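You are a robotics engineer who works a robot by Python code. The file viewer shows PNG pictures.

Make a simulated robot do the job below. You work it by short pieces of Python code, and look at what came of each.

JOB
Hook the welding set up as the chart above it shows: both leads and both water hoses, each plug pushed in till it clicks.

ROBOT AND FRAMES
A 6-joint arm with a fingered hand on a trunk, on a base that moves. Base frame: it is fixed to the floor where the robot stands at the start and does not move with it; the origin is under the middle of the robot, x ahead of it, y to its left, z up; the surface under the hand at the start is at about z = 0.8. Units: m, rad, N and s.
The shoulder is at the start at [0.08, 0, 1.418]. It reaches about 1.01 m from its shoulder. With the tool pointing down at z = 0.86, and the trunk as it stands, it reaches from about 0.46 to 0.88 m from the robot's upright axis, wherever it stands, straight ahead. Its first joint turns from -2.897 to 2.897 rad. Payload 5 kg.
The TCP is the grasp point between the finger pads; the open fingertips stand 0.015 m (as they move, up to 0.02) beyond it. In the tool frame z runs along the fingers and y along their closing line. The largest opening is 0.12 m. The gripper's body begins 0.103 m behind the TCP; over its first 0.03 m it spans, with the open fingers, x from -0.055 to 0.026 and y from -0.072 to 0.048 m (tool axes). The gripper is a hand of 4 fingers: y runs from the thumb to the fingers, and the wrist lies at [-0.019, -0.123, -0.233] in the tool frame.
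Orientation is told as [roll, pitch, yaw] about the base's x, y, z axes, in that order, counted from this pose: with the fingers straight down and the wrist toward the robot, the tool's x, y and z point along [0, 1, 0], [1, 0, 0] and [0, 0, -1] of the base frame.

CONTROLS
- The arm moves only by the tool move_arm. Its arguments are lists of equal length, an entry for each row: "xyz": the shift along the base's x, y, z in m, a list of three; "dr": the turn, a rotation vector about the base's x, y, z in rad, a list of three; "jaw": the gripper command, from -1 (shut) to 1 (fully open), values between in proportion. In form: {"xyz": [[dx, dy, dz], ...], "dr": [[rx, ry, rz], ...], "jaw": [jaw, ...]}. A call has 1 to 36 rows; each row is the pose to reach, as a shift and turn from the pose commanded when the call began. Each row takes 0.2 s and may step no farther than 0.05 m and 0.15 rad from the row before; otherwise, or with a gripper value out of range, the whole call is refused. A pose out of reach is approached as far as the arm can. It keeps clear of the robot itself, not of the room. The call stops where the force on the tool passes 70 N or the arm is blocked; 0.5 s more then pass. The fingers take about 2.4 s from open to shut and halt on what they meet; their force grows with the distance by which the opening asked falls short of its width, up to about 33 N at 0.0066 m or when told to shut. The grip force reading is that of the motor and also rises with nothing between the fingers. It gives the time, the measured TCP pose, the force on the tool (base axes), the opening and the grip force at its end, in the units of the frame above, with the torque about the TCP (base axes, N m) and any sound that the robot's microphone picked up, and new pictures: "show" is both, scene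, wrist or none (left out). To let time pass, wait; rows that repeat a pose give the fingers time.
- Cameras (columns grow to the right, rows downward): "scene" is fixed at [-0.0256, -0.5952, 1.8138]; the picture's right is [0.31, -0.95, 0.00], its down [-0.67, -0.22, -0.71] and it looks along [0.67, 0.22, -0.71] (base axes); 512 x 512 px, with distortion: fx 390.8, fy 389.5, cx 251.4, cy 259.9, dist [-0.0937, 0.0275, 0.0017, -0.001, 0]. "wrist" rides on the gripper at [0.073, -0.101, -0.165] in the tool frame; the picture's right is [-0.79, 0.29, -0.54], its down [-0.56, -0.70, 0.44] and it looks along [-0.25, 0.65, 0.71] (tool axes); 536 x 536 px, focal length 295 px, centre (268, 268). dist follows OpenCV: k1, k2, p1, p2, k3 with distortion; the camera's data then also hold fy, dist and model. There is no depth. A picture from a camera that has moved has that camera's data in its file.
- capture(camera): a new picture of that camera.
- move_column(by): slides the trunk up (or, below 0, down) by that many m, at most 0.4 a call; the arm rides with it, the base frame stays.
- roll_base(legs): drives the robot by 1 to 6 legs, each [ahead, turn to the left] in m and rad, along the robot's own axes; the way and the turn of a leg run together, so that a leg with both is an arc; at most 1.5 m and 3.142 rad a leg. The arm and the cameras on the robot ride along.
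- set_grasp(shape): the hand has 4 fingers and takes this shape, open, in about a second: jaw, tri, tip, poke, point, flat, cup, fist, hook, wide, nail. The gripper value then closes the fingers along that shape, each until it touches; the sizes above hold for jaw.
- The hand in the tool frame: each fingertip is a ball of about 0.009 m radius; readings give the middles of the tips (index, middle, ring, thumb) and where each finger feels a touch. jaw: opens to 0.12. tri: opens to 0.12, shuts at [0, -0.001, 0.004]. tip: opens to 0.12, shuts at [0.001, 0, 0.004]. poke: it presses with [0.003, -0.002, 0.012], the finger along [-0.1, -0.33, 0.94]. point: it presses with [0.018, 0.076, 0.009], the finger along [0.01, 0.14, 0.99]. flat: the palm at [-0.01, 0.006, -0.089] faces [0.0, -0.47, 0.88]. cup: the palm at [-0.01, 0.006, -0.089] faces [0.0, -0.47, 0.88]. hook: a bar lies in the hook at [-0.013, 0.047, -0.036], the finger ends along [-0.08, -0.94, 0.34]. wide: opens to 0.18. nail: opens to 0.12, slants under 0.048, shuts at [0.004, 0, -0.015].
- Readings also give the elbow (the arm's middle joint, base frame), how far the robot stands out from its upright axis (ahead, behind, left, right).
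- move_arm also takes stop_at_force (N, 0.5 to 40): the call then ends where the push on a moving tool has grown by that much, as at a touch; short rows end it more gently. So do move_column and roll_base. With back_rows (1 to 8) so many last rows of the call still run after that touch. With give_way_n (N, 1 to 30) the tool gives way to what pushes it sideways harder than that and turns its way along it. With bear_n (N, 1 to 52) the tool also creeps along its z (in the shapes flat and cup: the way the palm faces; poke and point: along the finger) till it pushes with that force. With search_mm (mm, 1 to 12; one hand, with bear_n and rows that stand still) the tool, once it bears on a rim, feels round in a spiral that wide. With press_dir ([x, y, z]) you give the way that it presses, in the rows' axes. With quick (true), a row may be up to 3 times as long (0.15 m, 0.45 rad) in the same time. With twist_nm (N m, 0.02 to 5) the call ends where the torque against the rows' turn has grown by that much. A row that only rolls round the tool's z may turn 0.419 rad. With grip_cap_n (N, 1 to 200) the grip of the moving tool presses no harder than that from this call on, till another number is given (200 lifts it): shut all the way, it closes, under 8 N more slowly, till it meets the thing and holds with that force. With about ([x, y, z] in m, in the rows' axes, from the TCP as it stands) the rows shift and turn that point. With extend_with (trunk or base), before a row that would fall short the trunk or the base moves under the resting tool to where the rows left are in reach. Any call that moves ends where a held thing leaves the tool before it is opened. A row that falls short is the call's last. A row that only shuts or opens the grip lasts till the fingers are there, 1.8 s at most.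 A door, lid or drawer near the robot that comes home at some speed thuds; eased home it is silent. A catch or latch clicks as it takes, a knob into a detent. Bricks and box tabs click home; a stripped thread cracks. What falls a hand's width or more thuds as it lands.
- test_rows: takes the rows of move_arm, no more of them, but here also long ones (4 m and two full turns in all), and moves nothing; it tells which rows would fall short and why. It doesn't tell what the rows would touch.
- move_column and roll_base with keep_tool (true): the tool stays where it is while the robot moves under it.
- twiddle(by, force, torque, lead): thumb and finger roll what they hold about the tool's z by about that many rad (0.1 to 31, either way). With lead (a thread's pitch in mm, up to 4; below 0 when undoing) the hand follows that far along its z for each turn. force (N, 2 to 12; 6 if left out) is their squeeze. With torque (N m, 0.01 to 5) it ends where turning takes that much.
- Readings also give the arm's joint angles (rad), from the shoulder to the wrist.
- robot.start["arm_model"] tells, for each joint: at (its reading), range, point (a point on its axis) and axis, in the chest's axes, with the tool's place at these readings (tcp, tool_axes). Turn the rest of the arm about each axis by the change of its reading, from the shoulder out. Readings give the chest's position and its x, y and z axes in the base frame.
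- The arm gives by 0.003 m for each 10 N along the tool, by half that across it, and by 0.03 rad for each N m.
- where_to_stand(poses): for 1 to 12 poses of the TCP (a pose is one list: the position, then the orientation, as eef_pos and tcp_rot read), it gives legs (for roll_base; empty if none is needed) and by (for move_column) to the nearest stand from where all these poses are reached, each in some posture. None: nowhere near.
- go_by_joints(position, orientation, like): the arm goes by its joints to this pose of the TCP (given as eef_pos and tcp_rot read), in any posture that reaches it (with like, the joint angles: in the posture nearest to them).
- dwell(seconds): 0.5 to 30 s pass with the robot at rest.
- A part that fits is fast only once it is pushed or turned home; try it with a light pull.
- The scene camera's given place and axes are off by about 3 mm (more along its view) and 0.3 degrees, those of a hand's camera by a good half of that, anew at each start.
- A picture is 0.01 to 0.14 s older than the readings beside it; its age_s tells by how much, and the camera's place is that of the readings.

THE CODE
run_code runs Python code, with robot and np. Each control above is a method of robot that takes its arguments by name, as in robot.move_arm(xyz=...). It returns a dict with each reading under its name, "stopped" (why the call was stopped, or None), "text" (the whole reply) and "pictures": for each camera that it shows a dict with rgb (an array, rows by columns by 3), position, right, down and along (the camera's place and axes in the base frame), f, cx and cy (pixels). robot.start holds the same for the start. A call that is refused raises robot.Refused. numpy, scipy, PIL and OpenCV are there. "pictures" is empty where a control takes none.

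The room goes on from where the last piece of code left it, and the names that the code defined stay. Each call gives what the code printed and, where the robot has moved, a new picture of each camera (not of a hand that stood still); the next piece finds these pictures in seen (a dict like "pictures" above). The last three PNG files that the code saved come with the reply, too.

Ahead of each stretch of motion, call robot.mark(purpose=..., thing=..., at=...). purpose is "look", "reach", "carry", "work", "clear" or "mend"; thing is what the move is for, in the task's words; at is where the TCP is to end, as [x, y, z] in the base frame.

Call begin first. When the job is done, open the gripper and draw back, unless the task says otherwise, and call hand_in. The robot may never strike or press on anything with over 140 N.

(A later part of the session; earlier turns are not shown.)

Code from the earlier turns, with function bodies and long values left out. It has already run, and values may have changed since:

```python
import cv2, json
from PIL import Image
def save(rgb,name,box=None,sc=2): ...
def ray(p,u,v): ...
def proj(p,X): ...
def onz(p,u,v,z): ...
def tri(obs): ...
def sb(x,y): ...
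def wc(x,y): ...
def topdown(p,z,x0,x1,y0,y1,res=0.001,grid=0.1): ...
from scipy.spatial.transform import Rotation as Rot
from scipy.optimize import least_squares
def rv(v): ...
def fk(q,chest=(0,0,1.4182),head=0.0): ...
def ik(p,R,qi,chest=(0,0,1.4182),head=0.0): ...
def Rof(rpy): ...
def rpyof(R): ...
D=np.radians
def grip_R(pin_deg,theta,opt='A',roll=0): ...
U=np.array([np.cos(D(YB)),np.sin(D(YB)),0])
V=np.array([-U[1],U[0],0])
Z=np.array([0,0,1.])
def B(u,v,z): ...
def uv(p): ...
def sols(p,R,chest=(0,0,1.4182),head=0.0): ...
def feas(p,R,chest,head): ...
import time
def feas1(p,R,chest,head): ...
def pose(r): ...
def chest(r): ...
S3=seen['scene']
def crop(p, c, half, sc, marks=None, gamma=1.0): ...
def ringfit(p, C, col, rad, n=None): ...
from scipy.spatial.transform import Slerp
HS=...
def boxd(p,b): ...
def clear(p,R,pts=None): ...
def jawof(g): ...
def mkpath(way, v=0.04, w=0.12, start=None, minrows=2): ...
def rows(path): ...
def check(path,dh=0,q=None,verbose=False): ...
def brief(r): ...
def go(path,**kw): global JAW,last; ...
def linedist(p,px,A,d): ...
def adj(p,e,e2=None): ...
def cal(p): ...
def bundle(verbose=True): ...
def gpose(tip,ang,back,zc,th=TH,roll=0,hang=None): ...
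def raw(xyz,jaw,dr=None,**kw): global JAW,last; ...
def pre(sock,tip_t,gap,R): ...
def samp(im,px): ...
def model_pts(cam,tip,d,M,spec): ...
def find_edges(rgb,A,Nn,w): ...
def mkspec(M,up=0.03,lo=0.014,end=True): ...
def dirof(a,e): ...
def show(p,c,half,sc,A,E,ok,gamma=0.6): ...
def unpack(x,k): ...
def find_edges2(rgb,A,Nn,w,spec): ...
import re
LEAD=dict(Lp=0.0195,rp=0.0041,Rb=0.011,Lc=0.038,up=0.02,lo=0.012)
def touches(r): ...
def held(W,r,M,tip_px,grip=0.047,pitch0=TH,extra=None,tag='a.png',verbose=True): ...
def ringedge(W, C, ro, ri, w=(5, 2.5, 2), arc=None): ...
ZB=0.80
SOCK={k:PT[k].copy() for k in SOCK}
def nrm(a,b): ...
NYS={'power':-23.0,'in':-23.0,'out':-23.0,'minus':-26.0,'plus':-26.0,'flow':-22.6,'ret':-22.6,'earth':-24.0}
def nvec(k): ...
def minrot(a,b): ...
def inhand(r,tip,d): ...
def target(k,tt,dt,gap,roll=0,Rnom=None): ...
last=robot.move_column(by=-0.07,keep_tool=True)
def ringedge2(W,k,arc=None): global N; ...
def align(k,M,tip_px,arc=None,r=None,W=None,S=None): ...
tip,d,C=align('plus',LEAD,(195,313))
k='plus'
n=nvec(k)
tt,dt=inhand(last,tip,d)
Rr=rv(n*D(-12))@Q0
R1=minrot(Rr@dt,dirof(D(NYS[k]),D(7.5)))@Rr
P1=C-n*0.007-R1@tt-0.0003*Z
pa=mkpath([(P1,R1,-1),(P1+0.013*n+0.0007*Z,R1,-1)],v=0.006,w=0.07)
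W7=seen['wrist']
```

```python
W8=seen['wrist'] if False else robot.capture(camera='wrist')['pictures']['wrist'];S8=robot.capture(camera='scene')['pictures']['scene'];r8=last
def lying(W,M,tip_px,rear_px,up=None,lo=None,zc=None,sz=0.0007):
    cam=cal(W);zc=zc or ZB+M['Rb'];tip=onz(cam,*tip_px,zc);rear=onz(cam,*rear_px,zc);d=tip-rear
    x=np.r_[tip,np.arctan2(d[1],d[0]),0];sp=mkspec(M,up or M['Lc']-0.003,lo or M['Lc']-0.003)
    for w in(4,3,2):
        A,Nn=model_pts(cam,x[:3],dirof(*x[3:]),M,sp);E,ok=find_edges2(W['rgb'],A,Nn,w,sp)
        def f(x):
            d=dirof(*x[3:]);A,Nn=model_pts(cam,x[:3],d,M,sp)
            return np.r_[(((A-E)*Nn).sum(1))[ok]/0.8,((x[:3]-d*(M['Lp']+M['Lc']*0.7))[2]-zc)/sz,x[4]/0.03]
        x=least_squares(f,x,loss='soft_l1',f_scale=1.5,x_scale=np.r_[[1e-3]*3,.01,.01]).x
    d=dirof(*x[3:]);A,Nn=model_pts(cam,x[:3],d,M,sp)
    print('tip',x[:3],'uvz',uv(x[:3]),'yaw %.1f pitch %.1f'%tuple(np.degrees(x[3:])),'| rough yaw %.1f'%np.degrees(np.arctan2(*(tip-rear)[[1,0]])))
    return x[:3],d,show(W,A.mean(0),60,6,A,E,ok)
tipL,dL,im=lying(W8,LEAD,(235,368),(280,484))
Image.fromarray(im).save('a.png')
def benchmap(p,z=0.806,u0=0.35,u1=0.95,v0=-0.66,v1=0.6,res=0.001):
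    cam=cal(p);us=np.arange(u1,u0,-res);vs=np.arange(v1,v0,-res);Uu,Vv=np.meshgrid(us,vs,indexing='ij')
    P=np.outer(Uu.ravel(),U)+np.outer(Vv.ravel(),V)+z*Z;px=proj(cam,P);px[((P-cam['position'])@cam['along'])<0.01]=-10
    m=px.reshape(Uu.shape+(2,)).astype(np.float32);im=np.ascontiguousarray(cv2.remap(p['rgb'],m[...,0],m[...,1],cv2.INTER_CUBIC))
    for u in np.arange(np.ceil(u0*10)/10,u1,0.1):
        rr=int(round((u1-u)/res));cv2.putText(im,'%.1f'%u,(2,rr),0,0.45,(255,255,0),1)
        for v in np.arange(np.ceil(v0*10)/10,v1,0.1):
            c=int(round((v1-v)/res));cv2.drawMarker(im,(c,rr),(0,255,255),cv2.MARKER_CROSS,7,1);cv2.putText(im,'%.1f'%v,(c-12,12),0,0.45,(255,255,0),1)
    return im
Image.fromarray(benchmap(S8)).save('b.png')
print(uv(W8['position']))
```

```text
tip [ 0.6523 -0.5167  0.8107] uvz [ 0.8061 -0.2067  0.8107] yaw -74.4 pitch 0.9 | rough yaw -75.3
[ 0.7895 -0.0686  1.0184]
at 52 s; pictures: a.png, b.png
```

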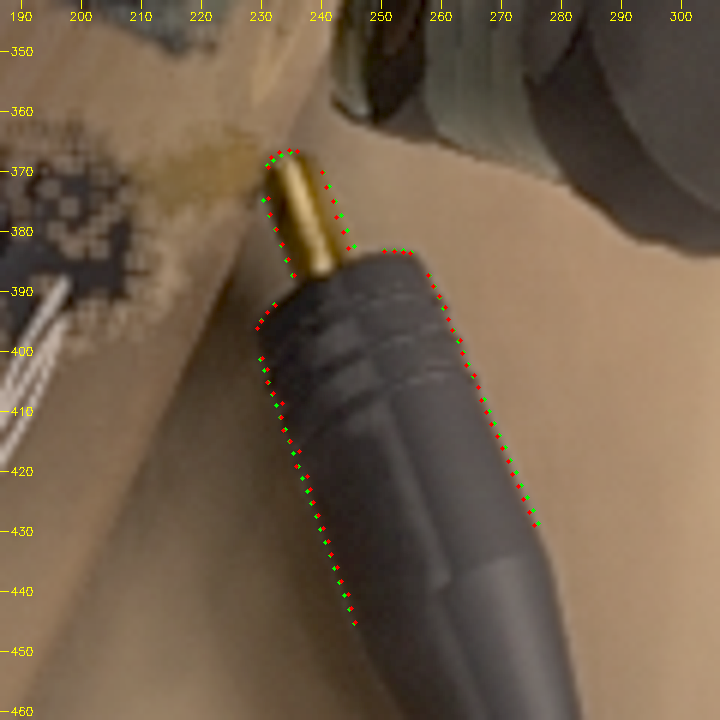

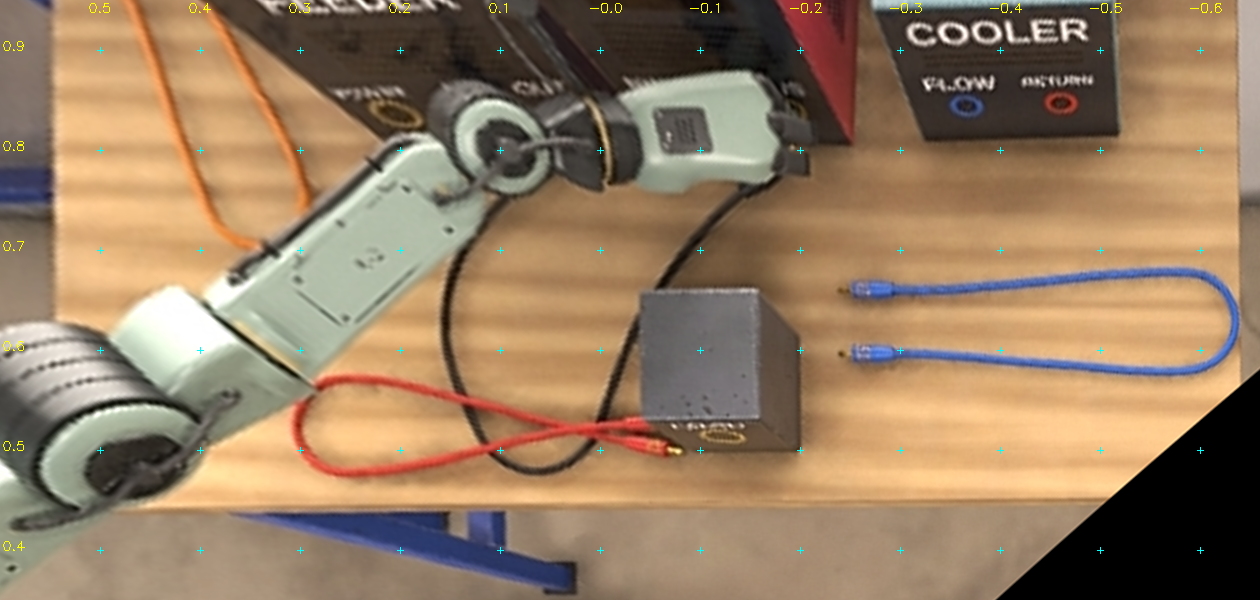

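```python
robot.mark(purpose="mend",thing="black lead plug",at=B(0.74,-0.15,0.88).tolist())
Rpre=grip_R(-55,42)
pa=mkpath([(B(0.76,-0.195,0.875),Slerp([0,1],Rot.from_matrix([pose(last)[1],Rpre]))(0.3).as_matrix(),-0.7),(B(0.74,-0.15,0.875),Rpre,-0.4)],v=0.03)
check(pa,verbose=True)
```

```text
[ 0.781 -0.204  0.868] [ 0.08  1.07  0.55 -0.49 -0.77  1.2 ] 0.0 (np.float64(0.008), 'cam', 'inv')
[ 0.762 -0.197  0.875] [ 0.09  0.96  0.78 -0.48 -0.9   1.25] 0.0 (np.float64(0.025), 'cam', 'inv')
[ 0.756 -0.185  0.875] [ 0.07  0.91  0.88 -0.51 -0.97  1.36] 0.0 (np.float64(0.029), 'cam', 'inv')
[ 0.751 -0.174  0.875] [ 0.05  0.87  0.95 -0.54 -1.03  1.48] 0.0 (np.float64(0.032), 'cam', 'feeder')
[ 0.746 -0.163  0.875] [ 0.03  0.84  1.01 -0.58 -1.09  1.59] 0.0 (np.float64(0.029), 'palm2', 'earth')
[ 0.742 -0.154  0.875] [ 0.01  0.82  1.05 -0.6  -1.14  1.68] 0.0 (np.float64(0.024), 'palm2', 'earth')
[ 0.74  -0.15   0.875] [ 0.    0.81  1.07 -0.61 -1.16  1.73] 0.0 (np.float64(0.021), 'palm2', 'earth')
rows 7 ikerr 0.0000 margin 0.51 jump 0.28 clear (np.float64(0.008), 'cam', 'inv') q end [ 0.    0.81  1.07 -0.61 -1.16  1.73]
at 52 s; pictures: none, as the robot has not moved
```

```python
go(pa)
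last=robot.set_grasp(shape='nail');brief(last);JAW=1
raw([[0,0,0]],jawof(0.036))
W9=robot.capture(camera='wrist')['pictures']['wrist'];r9=last
Image.fromarray(crop(W9,(280,340),90,6,gamma=0.6)).save('a.png')
p,R=pose(last);print(R.T@(W9['position']-p))
```

```text
t 55.7 uvz [ 0.7407 -0.1506  0.8749] stopped None F(uvz) [-1.1 -1.2 -0.2] T [0.02, 0.01, -0.03] gap 0.033 grip 0.0 q [0.005, 0.806, 0.0, 1.075, -0.613, -1.161, 1.731]
fingertips: [[-0.0002, 0.0261, 0.0049], [-0.0113, -0.004, -0.0557], [-0.0331, -0.0086, -0.0666], [-0.0007, -0.0284, 0.003]]
joints allow a turn about the tool's z of: [0.873, -2.793]
t 56.6 uvz [ 0.7411 -0.1507  0.8751] stopped None F(uvz) [ 0.5 -0.2  0.3] T [0.03, 0.01, 0.02] gap 0.1137 grip 0.1 q [0.005, 0.808, 0.0, 1.073, -0.613, -1.161, 1.73]
fingertips: [[-0.0007, 0.0684, 0.0024], [-0.0113, -0.004, -0.0557], [-0.0331, -0.0086, -0.0666], [-0.0002, -0.0694, 0.0029]]
t 58.8 uvz [ 0.7411 -0.1507  0.8751] stopped None F(uvz) [-0.  -0.4  0.2] T [0.04, -0.01, 0.02] gap 0.0346 grip 0.0 q [0.005, 0.808, 0.0, 1.073, -0.613, -1.161, 1.73]
mean force: [-0.04, 0.07, -0.11]
fingertips: [[0.0042, 0.0238, -0.016], [-0.0116, -0.0039, -0.0569], [-0.0328, -0.0075, -0.0673], [0.003, -0.0274, -0.0167]]
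joints allow a turn about the tool's z of: [0.873, -2.793]
[ 0.0711 -0.1015 -0.1671]
at 59 s; pictures: scene, wrist, a.png
```

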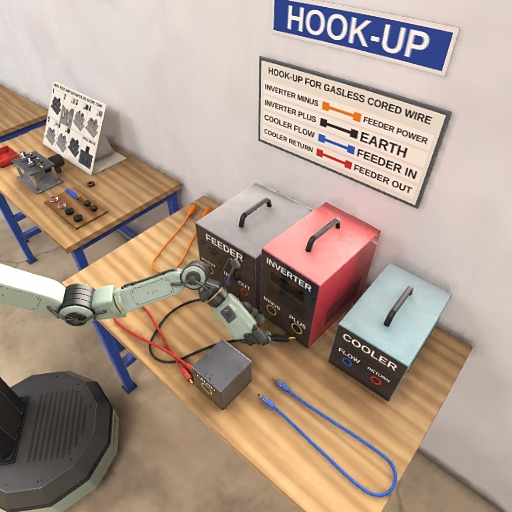

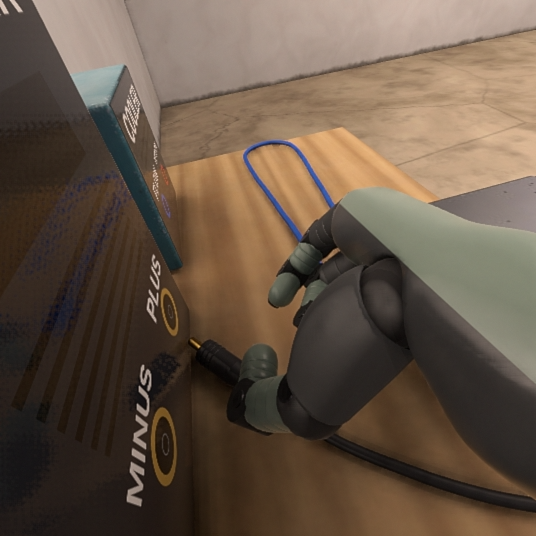

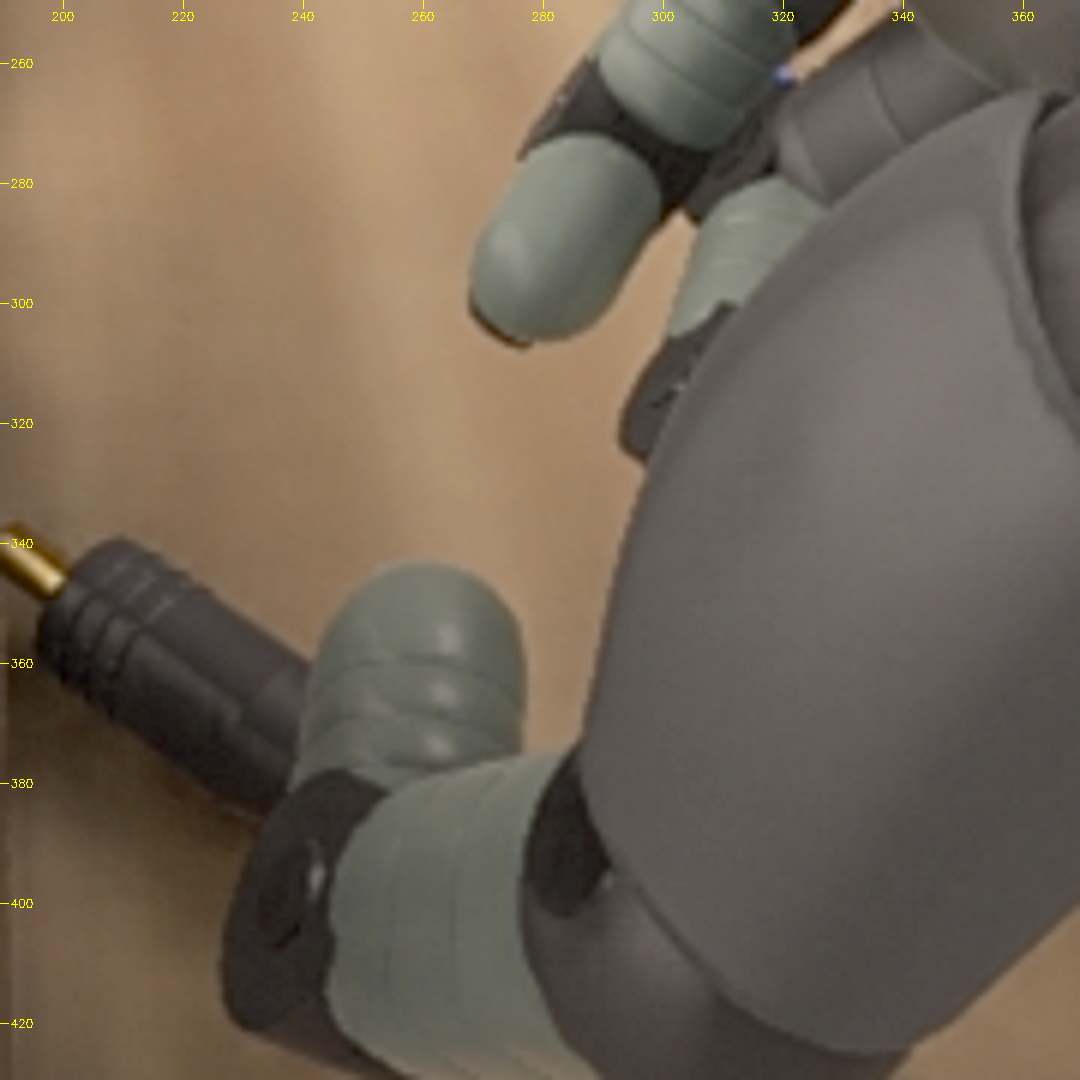

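```python
p3,R3=np.array([0.3599,-0.2835,1.2229]),Rof([-0.001,0,-1.091])
def ontoolx(S,px,p,R,x):
    o,d=ray(cal(S),*px);o=R.T@(o-p);d=R.T@d;return o+d*(x-o[0])/d[0]
Image.fromarray(crop(S3,(160,295),45,12,list(proj(cal(S3),[p3+R3@np.array(t) for t in [[0.0001,0.064,0.0055],[-0.0116,-0.0037,-0.0558],[-0.033,-0.008,-0.0641],[0.0002,-0.0702,0.001]]])),0.7)).save('a.png')
for nm,px in{'ring PIP':(170.5,312),'ring DIP':(151,309.5),'ring tip':(147,299)}.items(): print(nm,ontoolx(S3,px,p3,R3,-0.036))
p,R=pose(r9)
print('thumb IP',ontoolx(W9,(252,400),p,R,0.003),'idx DIP',ontoolx(W9,(293,272),p,R,0.004))
print(proj(cal(W9),[p+R@np.array(t) for t in r9['fingertips']]))
tipL,dL,im=lying(W9,LEAD,(191.5,339.5),(245,377),up=0.03,lo=0.03);Image.fromarray(im).save('b.png')
```

```text
ring PIP [-0.036   0.0265 -0.0283]
ring DIP [-0.036  -0.0058 -0.0423]
ring tip [-0.036  -0.0073 -0.0718]
thumb IP [ 0.003  -0.0519 -0.0308] idx DIP [ 0.004   0.0362 -0.0314]
[[275.2185 293.9773]
 [325.804  319.396 ]
 [367.3331 339.283 ]
 [253.4265 361.2059]]
tip [ 0.6509 -0.5162  0.8111] uvz [ 0.8046 -0.2068  0.8111] yaw -74.8 pitch 0.2 | rough yaw -74.8
at 59 s; pictures: a.png, b.png
```

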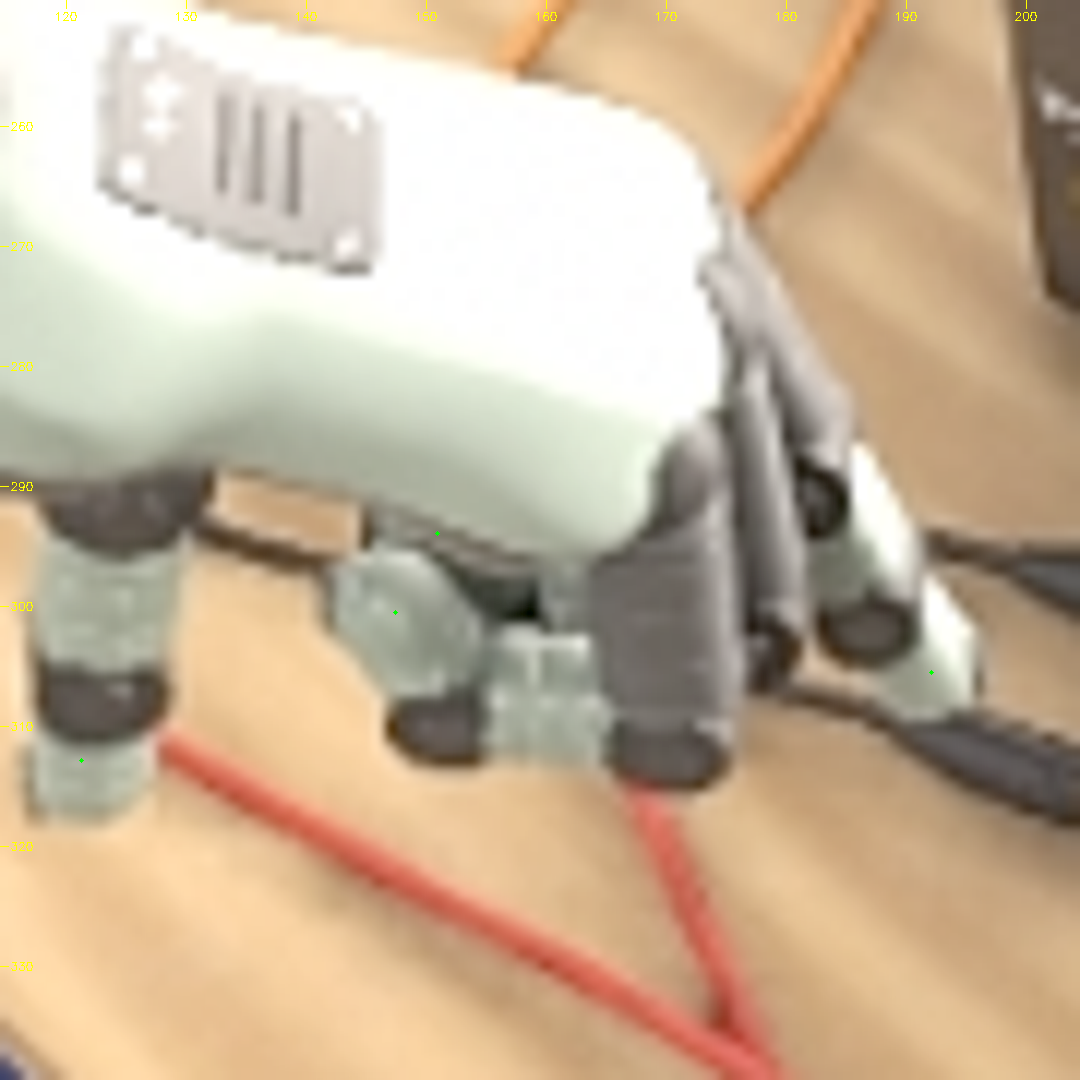

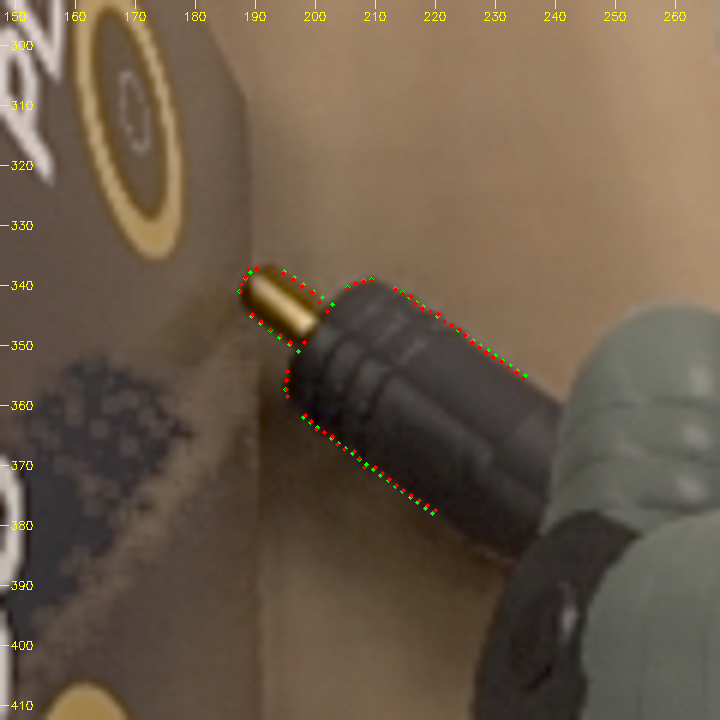

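```python
HS.update({'ring':([-0.036,0.028,-0.037],0.0105),'mid':([-0.014,0.034,-0.034],0.0105),'thm':([0,-0.036,-0.025],0.012),'cam':([0.073,-0.101,-0.165],0.02)})
def gpose(tip,d,back,th,hang=None,roll=0,hc=0.0118):
    ang=np.degrees(np.arctan2(d[1],d[0]));R=grip_R(ang if hang is None else hang,th,'A',roll)
    c=tip-d*back;c[2]=ZB+hc
    return c-R@np.array([0,-0.0005,0.004]),R
G,RG=gpose(tipL,dL,0.049,41,hang=-62)
print(uv(G),clear(G,RG))
robot.mark(purpose="mend",thing="black lead plug",at=G.tolist())
last=robot.set_grasp(shape='tip');JAW=1
pa=mkpath([(B(0.745,-0.153,0.872),RG,0.2),(B(0.76,-0.16,0.858),RG,jawof(0.05)),(G+0.03*Z,RG,jawof(0.042)),(G+0.006*Z,RG,jawof(0.042))],v=0.008)
check(pa);go(pa)
W10=robot.capture(camera='wrist')['pictures']['wrist'];p,R=pose(last)
tips=[p+R@np.array(t) for t in last['fingertips']]
Image.fromarray(crop(W10,(245,335),75,7,list(proj(cal(W10),[tips[0],tips[3],tipL,tipL-dL*0.049])),gamma=0.6)).save('a.png')
print((tips[0]+tips[3])/2-(tipL-dL*0.049))
```

```text
[ 0.7712 -0.1676  0.8148] (np.float64(-0.003), 'cam', 'inv')
rows 11 ikerr 0.0000 margin 0.37 jump 0.10 clear (np.float64(-0.003), 'cam', 'inv') q end [-0.03  1.06  0.41 -0.84 -0.97  2.16]
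t 62.7 uvz [ 0.7704 -0.1679  0.8216] stopped None F(uvz) [0.1 0.1 0.4] T [0.01, -0.01, -0.01] gap 0.0437 grip 0.0 q [-0.031, 1.051, 0.0, 0.431, -0.829, -0.976, 2.145]
fingertips: [[0.0, 0.0301, 0.0036], [-0.0114, -0.005, -0.0551], [-0.0332, -0.0085, -0.0654], [0.0, -0.0317, 0.0027]]
joints allow a turn about the tool's z of: [0.0, -1.047]
[-0.0009  0.0008  0.0083]
at 63 s; pictures: scene, wrist, a.png
```

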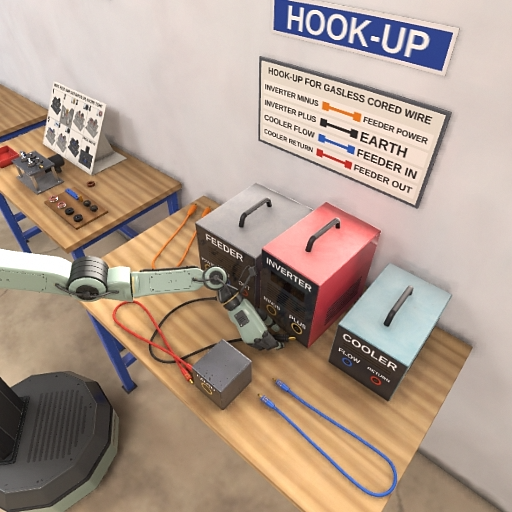

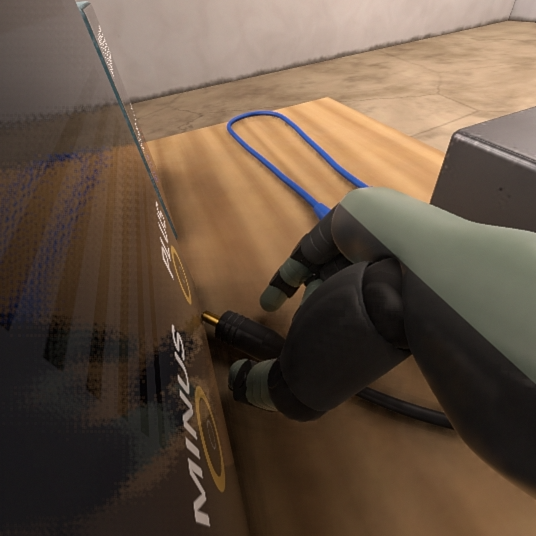

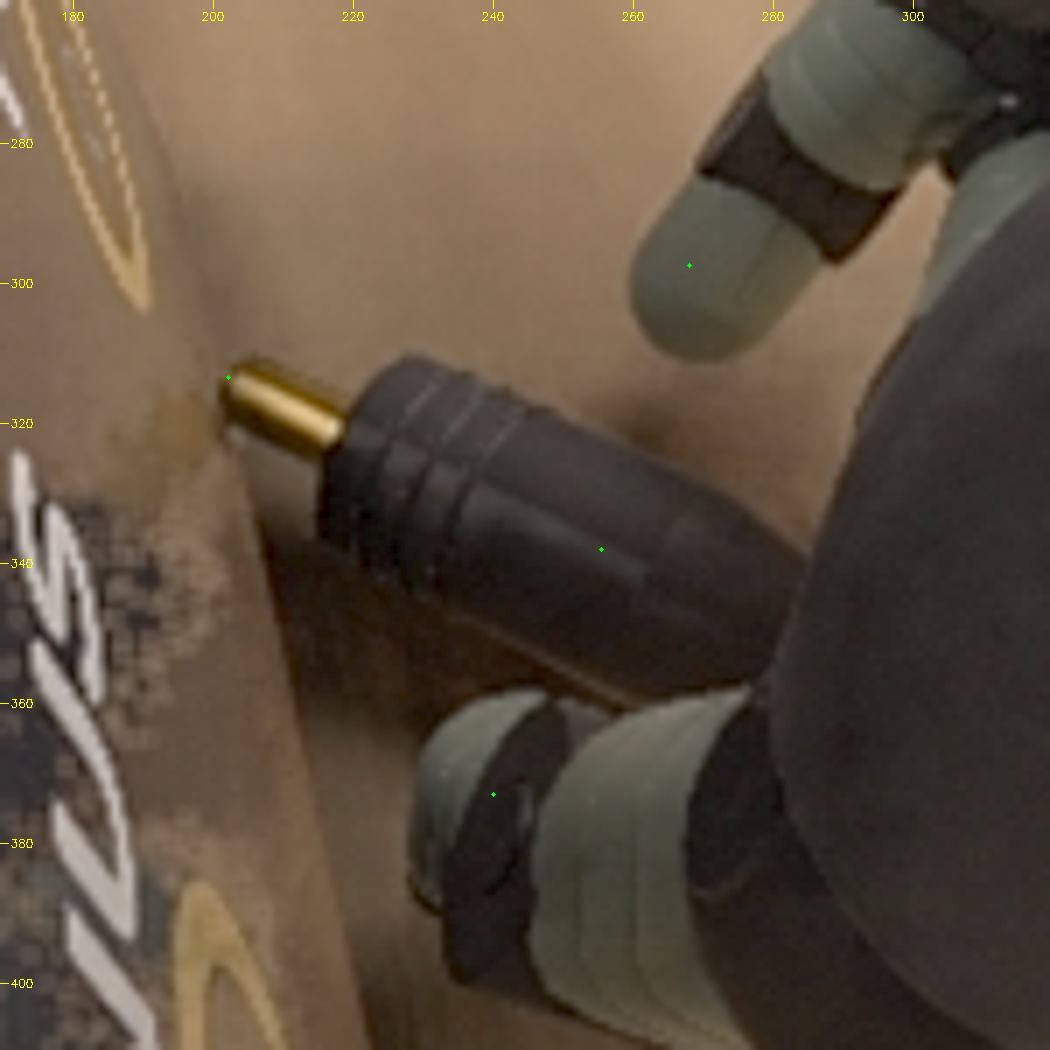

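```python
raw([[0.0005,-0.0005,-0.004],[0.0008,-0.0008,-0.008],[0.0008,-0.0008,-0.008],[0.0008,-0.0008,-0.008]],[JAW,JAW,JAW-0.1,-1],grip_cap_n=14,show='wrist')
W11=last['pictures']['wrist'];r11=last
t11,d11,im=held(W11,r11,LEAD,(200,318));Image.fromarray(im).save('a.png')
```

```text
t 64.8 uvz [ 0.7722 -0.1675  0.8143] stopped None F(uvz) [0.1 1.1 0.9] T [-0.01, -0.01, -0.05] gap 0.0298 grip 10.4 q [-0.033, 1.108, 0.0, 0.286, -0.876, -0.918, 2.229]
mean force: [0.27, 0.36, 1.41]
fingertips: [[0.0013, 0.0186, 0.003], [-0.0112, -0.0043, -0.0694], [-0.033, -0.0062, -0.0758], [0.0017, -0.02, 0.0025]]
touch: [[0.0011, 0.0123, 0.0062], -, -, [-0.0011, -0.0129, 0.0038]]
joints allow a turn about the tool's z of: [0.0, -1.047]
tip uvz [ 0.806  -0.1919  0.8183] yaw -59.1 pitch 10.2 | tool tip [ 0.0341 -0.0015  0.0243] dir [ 0.8585 -0.0487  0.5105] grip at 0.0392 off [-0.0005 -0.0007  0.0007] sd [0.0005 0.0008 0.0013 0.0192 0.0306]
at 65 s; pictures: scene, wrist, a.png
```

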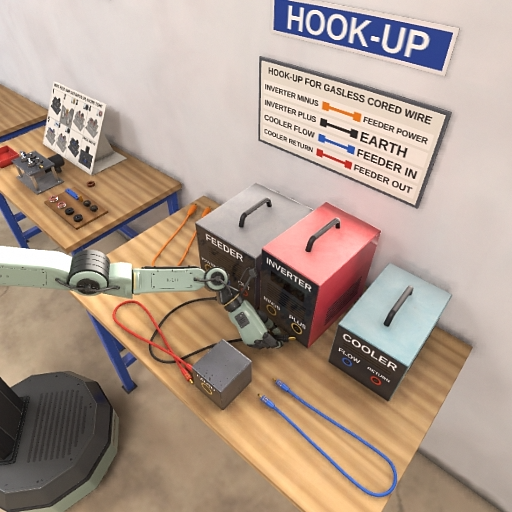

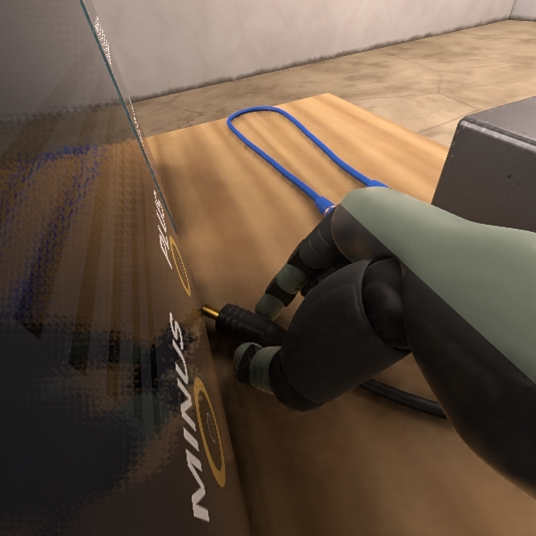

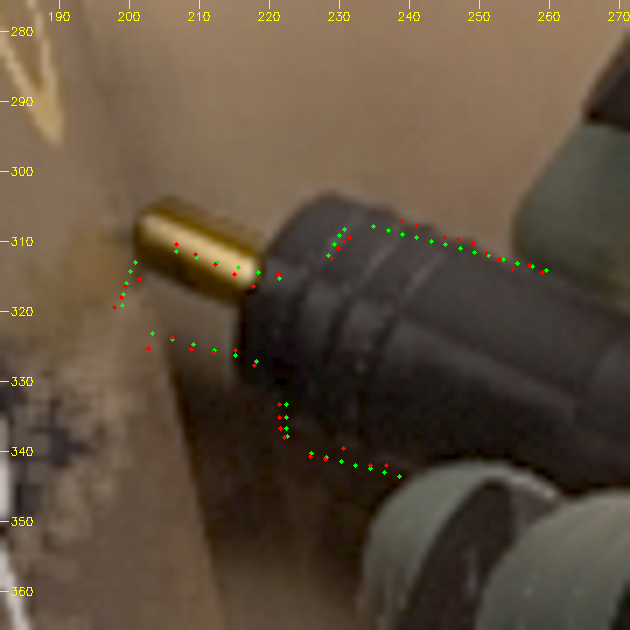

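```python
dt=np.array([np.cos(D(34)),0.13,np.sin(D(34))]);dt/=np.linalg.norm(dt);tt=np.array([0.001,-0.001,0.004])+0.048*dt
PP,RP=target('plus',tt,dt,0.016,roll=-10)
p0,Q0=pose(last)
pa=mkpath([(p0+B(-0.016,-0.004,0.022),Slerp([0,1],Rot.from_matrix([Q0,RP]))(0.25).as_matrix(),-1),(PP,RP,-1)],v=0.03,w=0.13)
check(pa)
robot.mark(purpose="carry",thing="black lead plug to INVERTER PLUS",at=PP.tolist())
go(pa,show='both')
def findtip(W,r,M):
    # the brass pin's far end, near where it is expected
    f=W['rgb'].astype(np.float32)+6;ch=1-f[...,2]/f[...,1]
    m=np.zeros(ch.shape,np.uint8);m[275:360,180:250]=(ch[275:360,180:250]>0.5)&(f[275:360,180:250,0]<f[275:360,180:250,1]*1.55)
    m=cv2.morphologyEx(m,cv2.MORPH_CLOSE,np.ones((5,5),np.uint8));m=cv2.morphologyEx(m,cv2.MORPH_OPEN,np.ones((3,3),np.uint8))
    nl,lab,st,ce=cv2.connectedComponentsWithStats(m)
    best=max(range(1,nl),key=lambda i:min(st[i,4],250)-4*np.linalg.norm(ce[i]-[M.get('cx',208),320]))
    ys,xs=np.nonzero(lab==best);P=np.c_[xs,ys].astype(float);ax=np.array([257,334.])-P.mean(0);ax/=np.linalg.norm(ax);t=(P-P.mean(0))@ax
    return P.mean(0)+ax*(t.min()+1.5)
W12=last['pictures']['wrist'];S12=last['pictures']['scene'];r12=last
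tp=findtip(W12,r12,LEAD);print(tp)
tip,d,C=align('plus',LEAD,tp,W=W12,S=S12)
```

```text
rows 7 ikerr 0.0000 margin 0.56 jump 0.31 clear (np.float64(0.007), 'cam', 'inv') q end [ 0.2   0.88  0.9  -0.07 -0.8   0.78]
t 67.3 uvz [ 0.7409 -0.2013  0.8614] stopped None F(uvz) [ 0.9  0.7 -0.8] T [-0.03, -0.04, -0.13] gap 0.0204 grip 14.0 q [0.192, 0.871, 0.0, 0.906, -0.089, -0.799, 0.798]
fingertips: [[0.0007, 0.0174, 0.0039], [-0.0107, -0.0024, -0.0696], [-0.0328, -0.0042, -0.0777], [0.0029, -0.0195, 0.0023]]
touch: [[0.0032, 0.0119, 0.0065], -, -, [0.0009, -0.0121, 0.0044]]
joints allow a turn about the tool's z of: [0.698, -0.873]
[204.8032 304.3867]
tip uvz [ 0.7865 -0.2004  0.8688] yaw -22.2 pitch 17.5 | tool tip [0.0419 0.0045 0.0188] dir [0.9563 0.1098 0.2709] grip at 0.0422 off [ 0.0005  0.0001 -0.0019] sd [0.0002 0.001  0.0011 0.0231 0.0278]
ring px [180.1219 298.44  ] scale 0.975 ring shift [ 0.0002 -0.0012  0.0011]
tip-socket: along -0.0215 left 0.0033 up 0.0080 | yaw err 3.8 pitch 17.5
at 67 s; pictures: scene, wrist, a.png
```

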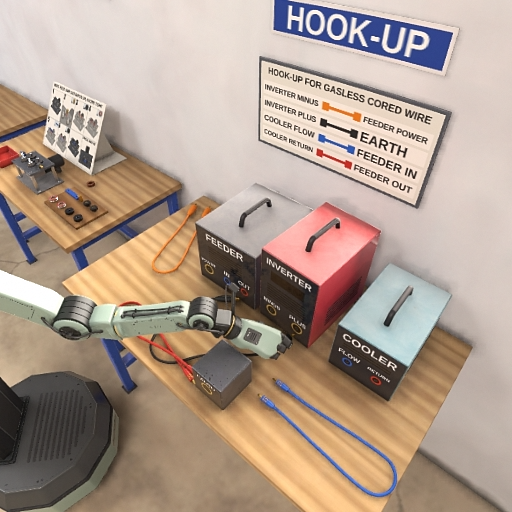

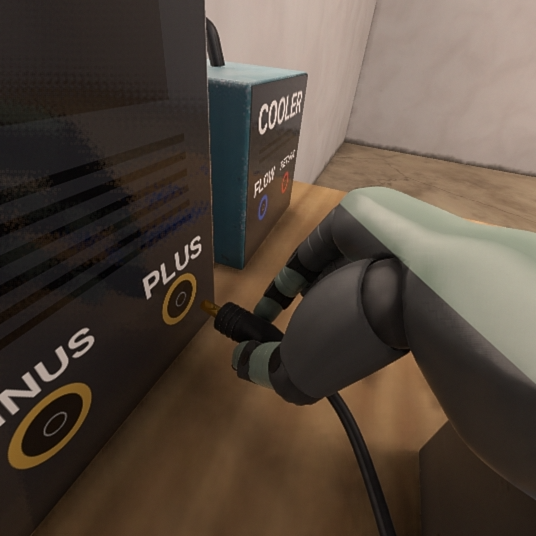

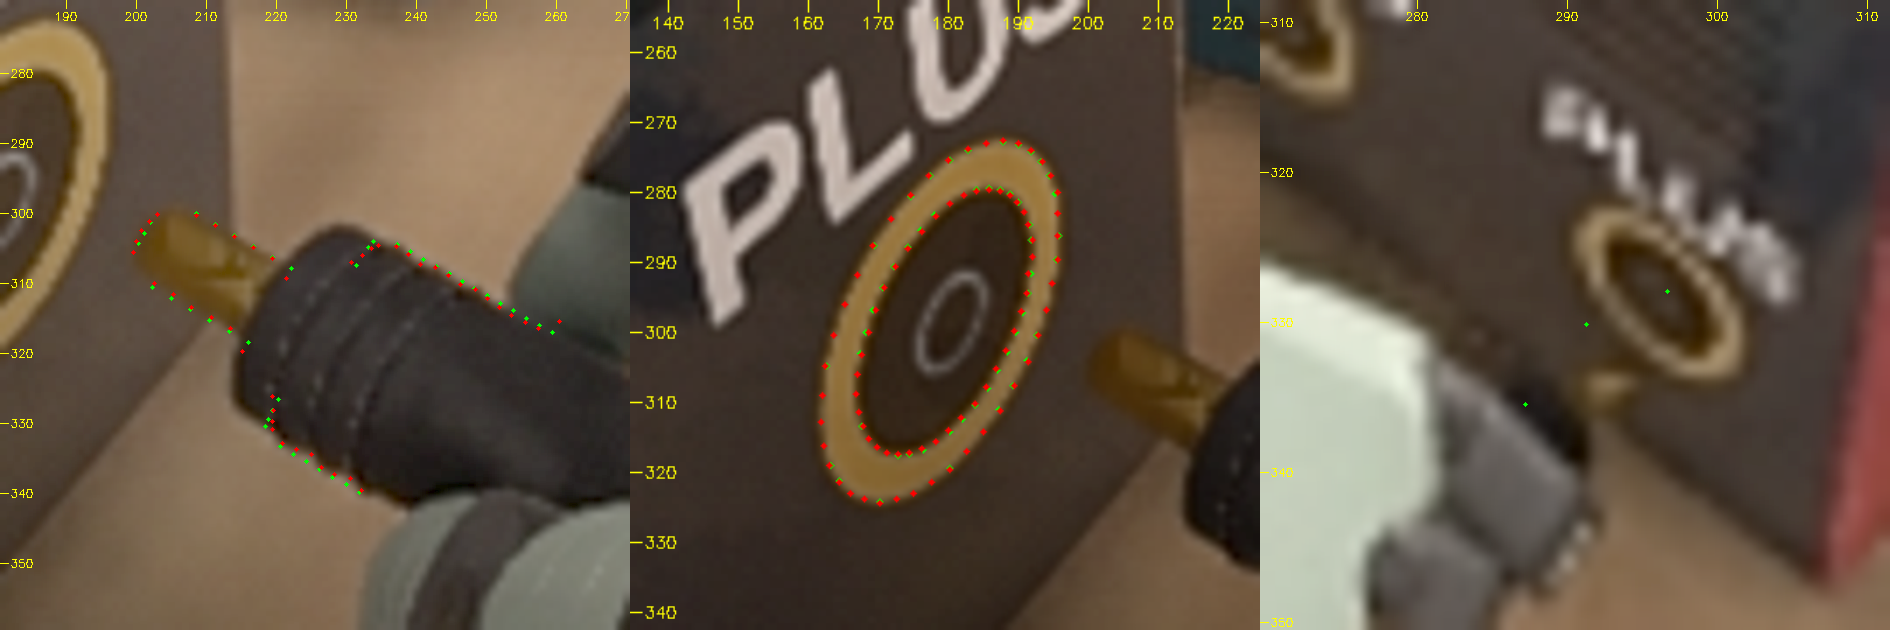

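```python
def held(W,r,M,tip_px,S=None,spx=None,verbose=True,skews=(-0.15,0,0.15,0.3),useend=True):
    p,R=pose(r);cam=cal(W);ft=np.array(r['fingertips'])
    l=[x for x in r['text'].split('\n') if x.startswith('touch')][0]
    tt=[np.array(eval(m)) for m in re.findall(r'\[[-\d., e]+\]',l)]
    a,b=tt[0],tt[-1];mid=p+R@((a+b)/2);cl=R[:,1]
    o,rr=ray(cam,*tip_px);sp=mkspec(M,M['up'],M['lo'],useend);best=None
    if spx is not None: inits=[tri([(cam,*tip_px),(cal(S),*spx)])[0]]
    else: inits=[o+rr*(((mid-o)@cl+sk*(M['Lp']+M['Lc']*0.75))/(rr@cl)) for sk in skews]
    for tip in inits:
        d=(tip-mid)/np.linalg.norm(tip-mid);x=np.r_[tip,np.arctan2(d[1],d[0]),np.arcsin(d[2])]
        for w in(4,3,2,2):
            A,Nn=model_pts(cam,x[:3],dirof(*x[3:]),M,sp);E,ok=find_edges2(W['rgb'],A,Nn,w,sp)
            def f(x):
                d=dirof(*x[3:]);A,Nn=model_pts(cam,x[:3],d,M,sp);w_=mid-x[:3];off=w_-(w_@d)*d
                res=np.r_[(((A-E)*Nn).sum(1))[ok]/0.7,(off@cl)/0.0008,(off@np.cross(cl,d))/0.002,(d@cl)/0.2]
                if spx is not None: res=np.r_[res,(proj(cal(S),x[:3])[0]-spx)/0.4]
                return res
            o_=least_squares(f,x,loss='soft_l1',f_scale=1.5,x_scale=np.r_[[1e-3]*3,.01,.01],max_nfev=12);x=o_.x
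        d=dirof(*x[3:]);A,Nn=model_pts(cam,x[:3],d,M,sp)
        im=np.sqrt(W['rgb'].astype(np.float32));g=np.linalg.norm(samp(im,A+Nn)-samp(im,A-Nn),axis=1)
        score=np.sqrt(g).mean()*40-o_.cost*0.3
        if best is None or score>best[0]: best=(score,x,o_,A,E,ok)
    score,x,o_,A,E,ok=best;d=dirof(*x[3:]);cov=np.linalg.inv(o_.jac.T@o_.jac);w_=mid-x[:3]
    dT=R.T@d
    if verbose: print('tip uvz',uv(x[:3]),'yaw %.1f pitch %.1f'%tuple(np.degrees(x[3:])),'| in hand: theta %.1f skew %.1f'%(np.degrees(np.arctan2(dT[2],dT[0])),np.degrees(np.arcsin(dT[1]))),'grip at %.4f'%(-w_@d),'off',R.T@(w_-(w_@d)*d),'sd',np.sqrt(np.diag(cov)),'cost %.1f'%o_.cost)
    return x[:3],d,show(W,A.mean(0),45,7,A,E,ok)
t0=time.time();ta,da,ia=held(W12,r12,LEAD,(203,304));print(time.time()-t0)
tb,db,ib=held(W12,r12,LEAD,(203,304),S12,(294.7,333.3))
Image.fromarray(np.hstack([ia,ib,crop(S12,(292,333),12,26,list(proj(cal(S12),[ta,ta-da*.02])),0.6).repeat(1,0)[:624,:624].copy() if False else cv2.resize(crop(S12,(292,333),12,26,list(proj(cal(S12),[ta,ta-da*.02])),0.6),(630,630))])).save('a.png')
held(W11,r11,LEAD,(203,308));
```

```text
tip uvz [ 0.7927 -0.2108  0.8565] yaw -34.8 pitch 1.1 | in hand: theta 34.4 skew 15.9 grip at 0.0479 off [ 0.0013  0.     -0.002 ] sd [0.0003 0.0011 0.0011 0.0139 0.0183] cost 3.4
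1.0667154788970947
tip uvz [ 0.7925 -0.2106  0.8567] yaw -34.8 pitch 1.0 | in hand: theta 34.4 skew 15.9 grip at 0.0477 off [ 0.0011  0.0002 -0.0017] sd [0.0003 0.0008 0.0008 0.0134 0.0175] cost 3.7
tip uvz [ 0.8038 -0.2056  0.8099] yaw -74.3 pitch 0.3 | in hand: theta 40.5 skew 12.4 grip at 0.0464 off [ 0.0008 -0.0011 -0.0005] sd [0.0004 0.001  0.0013 0.0122 0.0197] cost 10.4
at 67 s; pictures: a.png
```

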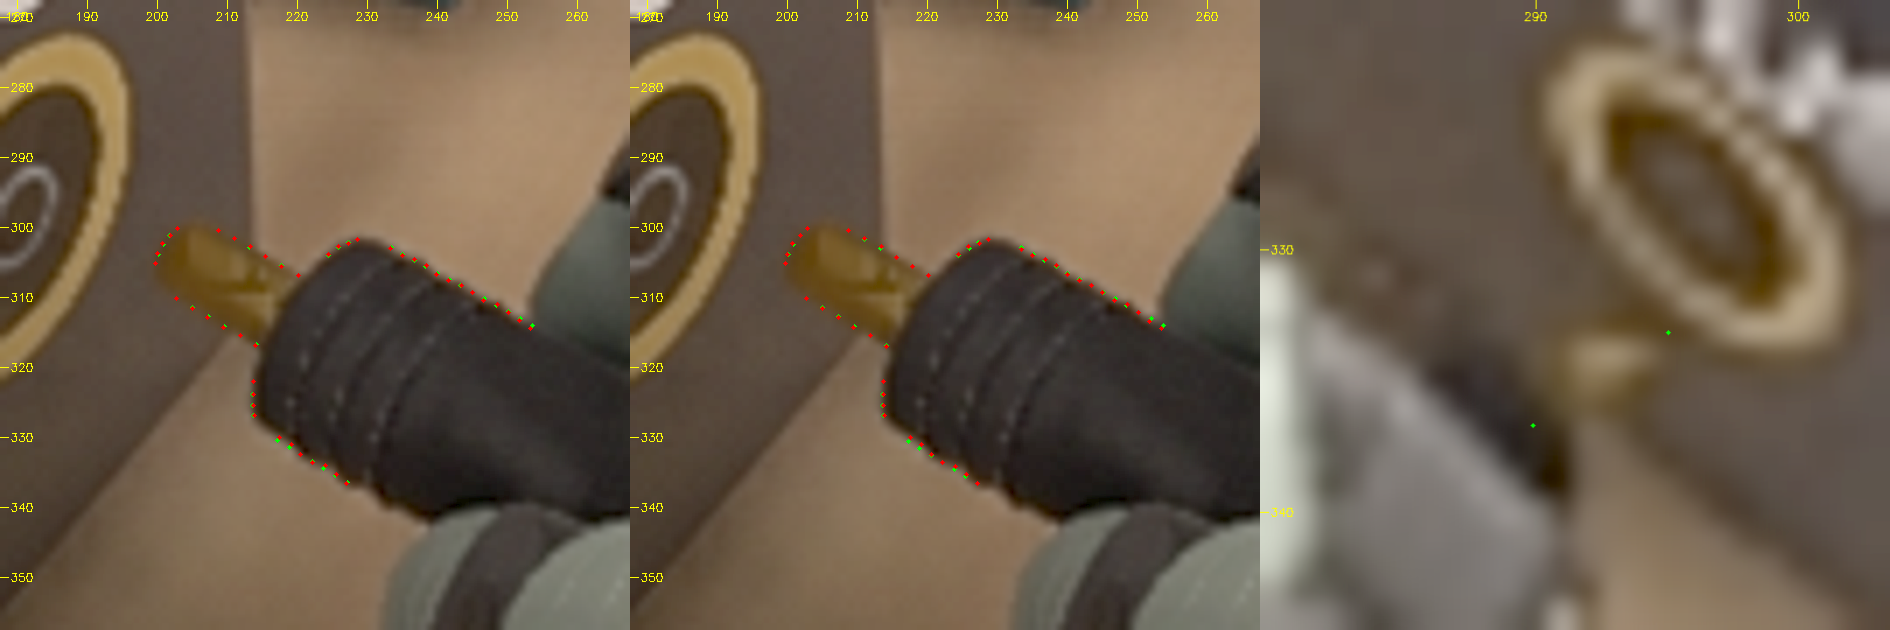

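```python
def aim(k,tip,d,C,gap,dyaw=0,dpitch=0):
    p0,Q0=pose(last);tt,dt=inhand(last,tip,d)
    R=minrot(d,dirof(D(NYS[k]+dyaw),D(dpitch)))@Q0
    return C-nvec(k)*gap-R@tt,R
def align(k,M,tip_px=None,spx=None,arc=None,r=None,useend=True,skews=(-0.15,0,0.15,0.3)):
    r=r or last;W=r['pictures']['wrist'];S=r['pictures']['scene']
    if tip_px is None: tip_px=findtip(W,r,M)
    tip,d,im=held(W,r,M,tip_px,S,spx,useend=useend,skews=skews)
    px,sc_,im2=ringedge2(W,k,arc)
    o,rr=ray(cal(W),*px);C=o+rr*((SOCK[k]-o)@rr)
    n=nvec(k);L=np.cross(Z,n);e=tip-C
    print('ring px',px,'scale %.3f'%sc_,'ring shift',uv(C-SOCK[k]))
    print('tip-socket: along %.4f left %.4f up %.4f | yaw err %.1f pitch %.1f'%(e@n,e@L,e@Z,np.degrees(np.arctan2(d@L,d@n)),np.degrees(np.arcsin(d[2]))))
    c=proj(cal(S),tip)[0];im3=crop(S,c,15,21,list(proj(cal(S),[tip,tip-d*M['Lp'],C])),0.7)
    Image.fromarray(np.hstack([im,cv2.resize(im2,(630,630)),im3])).save('a.png')
    return tip,d,C
P1,R1=aim('plus',ta,da,C,0.005,dyaw=0.5)
pa=mkpath([(P1,R1,-1)],v=0.02,w=0.12);q=check(pa);check(mkpath([(P1+0.026*nvec('plus'),R1,-1)],start=(P1,R1)),0,q)
robot.mark(purpose="work",thing="black lead plug into INVERTER PLUS",at=(P1+0.025*nvec('plus')).tolist())
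go(pa,show='both')
tip,d,C=align('plus',LEAD,(203,304))
```

```text
rows 3 ikerr 0.0000 margin 0.74 jump 0.13 clear (np.float64(0.024), 'palm2', 'earth') q end [ 0.23  0.95  0.78  0.13 -0.76  0.51]
rows 2 ikerr 0.0000 margin 0.55 jump 0.10 clear (np.float64(0.025), 'idx', 'inv') q end [ 0.2   1.04  0.58  0.11 -0.66  0.54]
t 68.4 uvz [ 0.75   -0.2038  0.8659] stopped None F(uvz) [-0.7  1.  -1.6] T [-0.03, -0.03, -0.13] gap 0.0204 grip 13.6 q [0.23, 0.941, 0.0, 0.789, 0.145, -0.766, 0.508]
fingertips: [[0.0007, 0.0174, 0.0039], [-0.0107, -0.0024, -0.0696], [-0.0328, -0.0042, -0.0777], [0.0029, -0.0195, 0.0023]]
touch: [[0.0031, 0.0126, 0.0056], -, -, [0.0001, -0.0126, 0.0036]]
joints allow a turn about the tool's z of: [0.698, -0.524]
tip uvz [ 0.8025 -0.2053  0.8595] yaw -26.3 pitch -0.6 | in hand: theta 35.5 skew 16.6 grip at 0.0488 off [ 0.0015  0.0005 -0.0024] sd [0.0004 0.0011 0.0012 0.0146 0.019 ] cost 5.8
ring px [198.3352 300.2864] scale 0.975 ring shift [-0.0007 -0.0015  0.0006]
tip-socket: along -0.0044 left -0.0006 up -0.0007 | yaw err -0.3 pitch -0.6
at 68 s; pictures: scene, wrist, a.png
```

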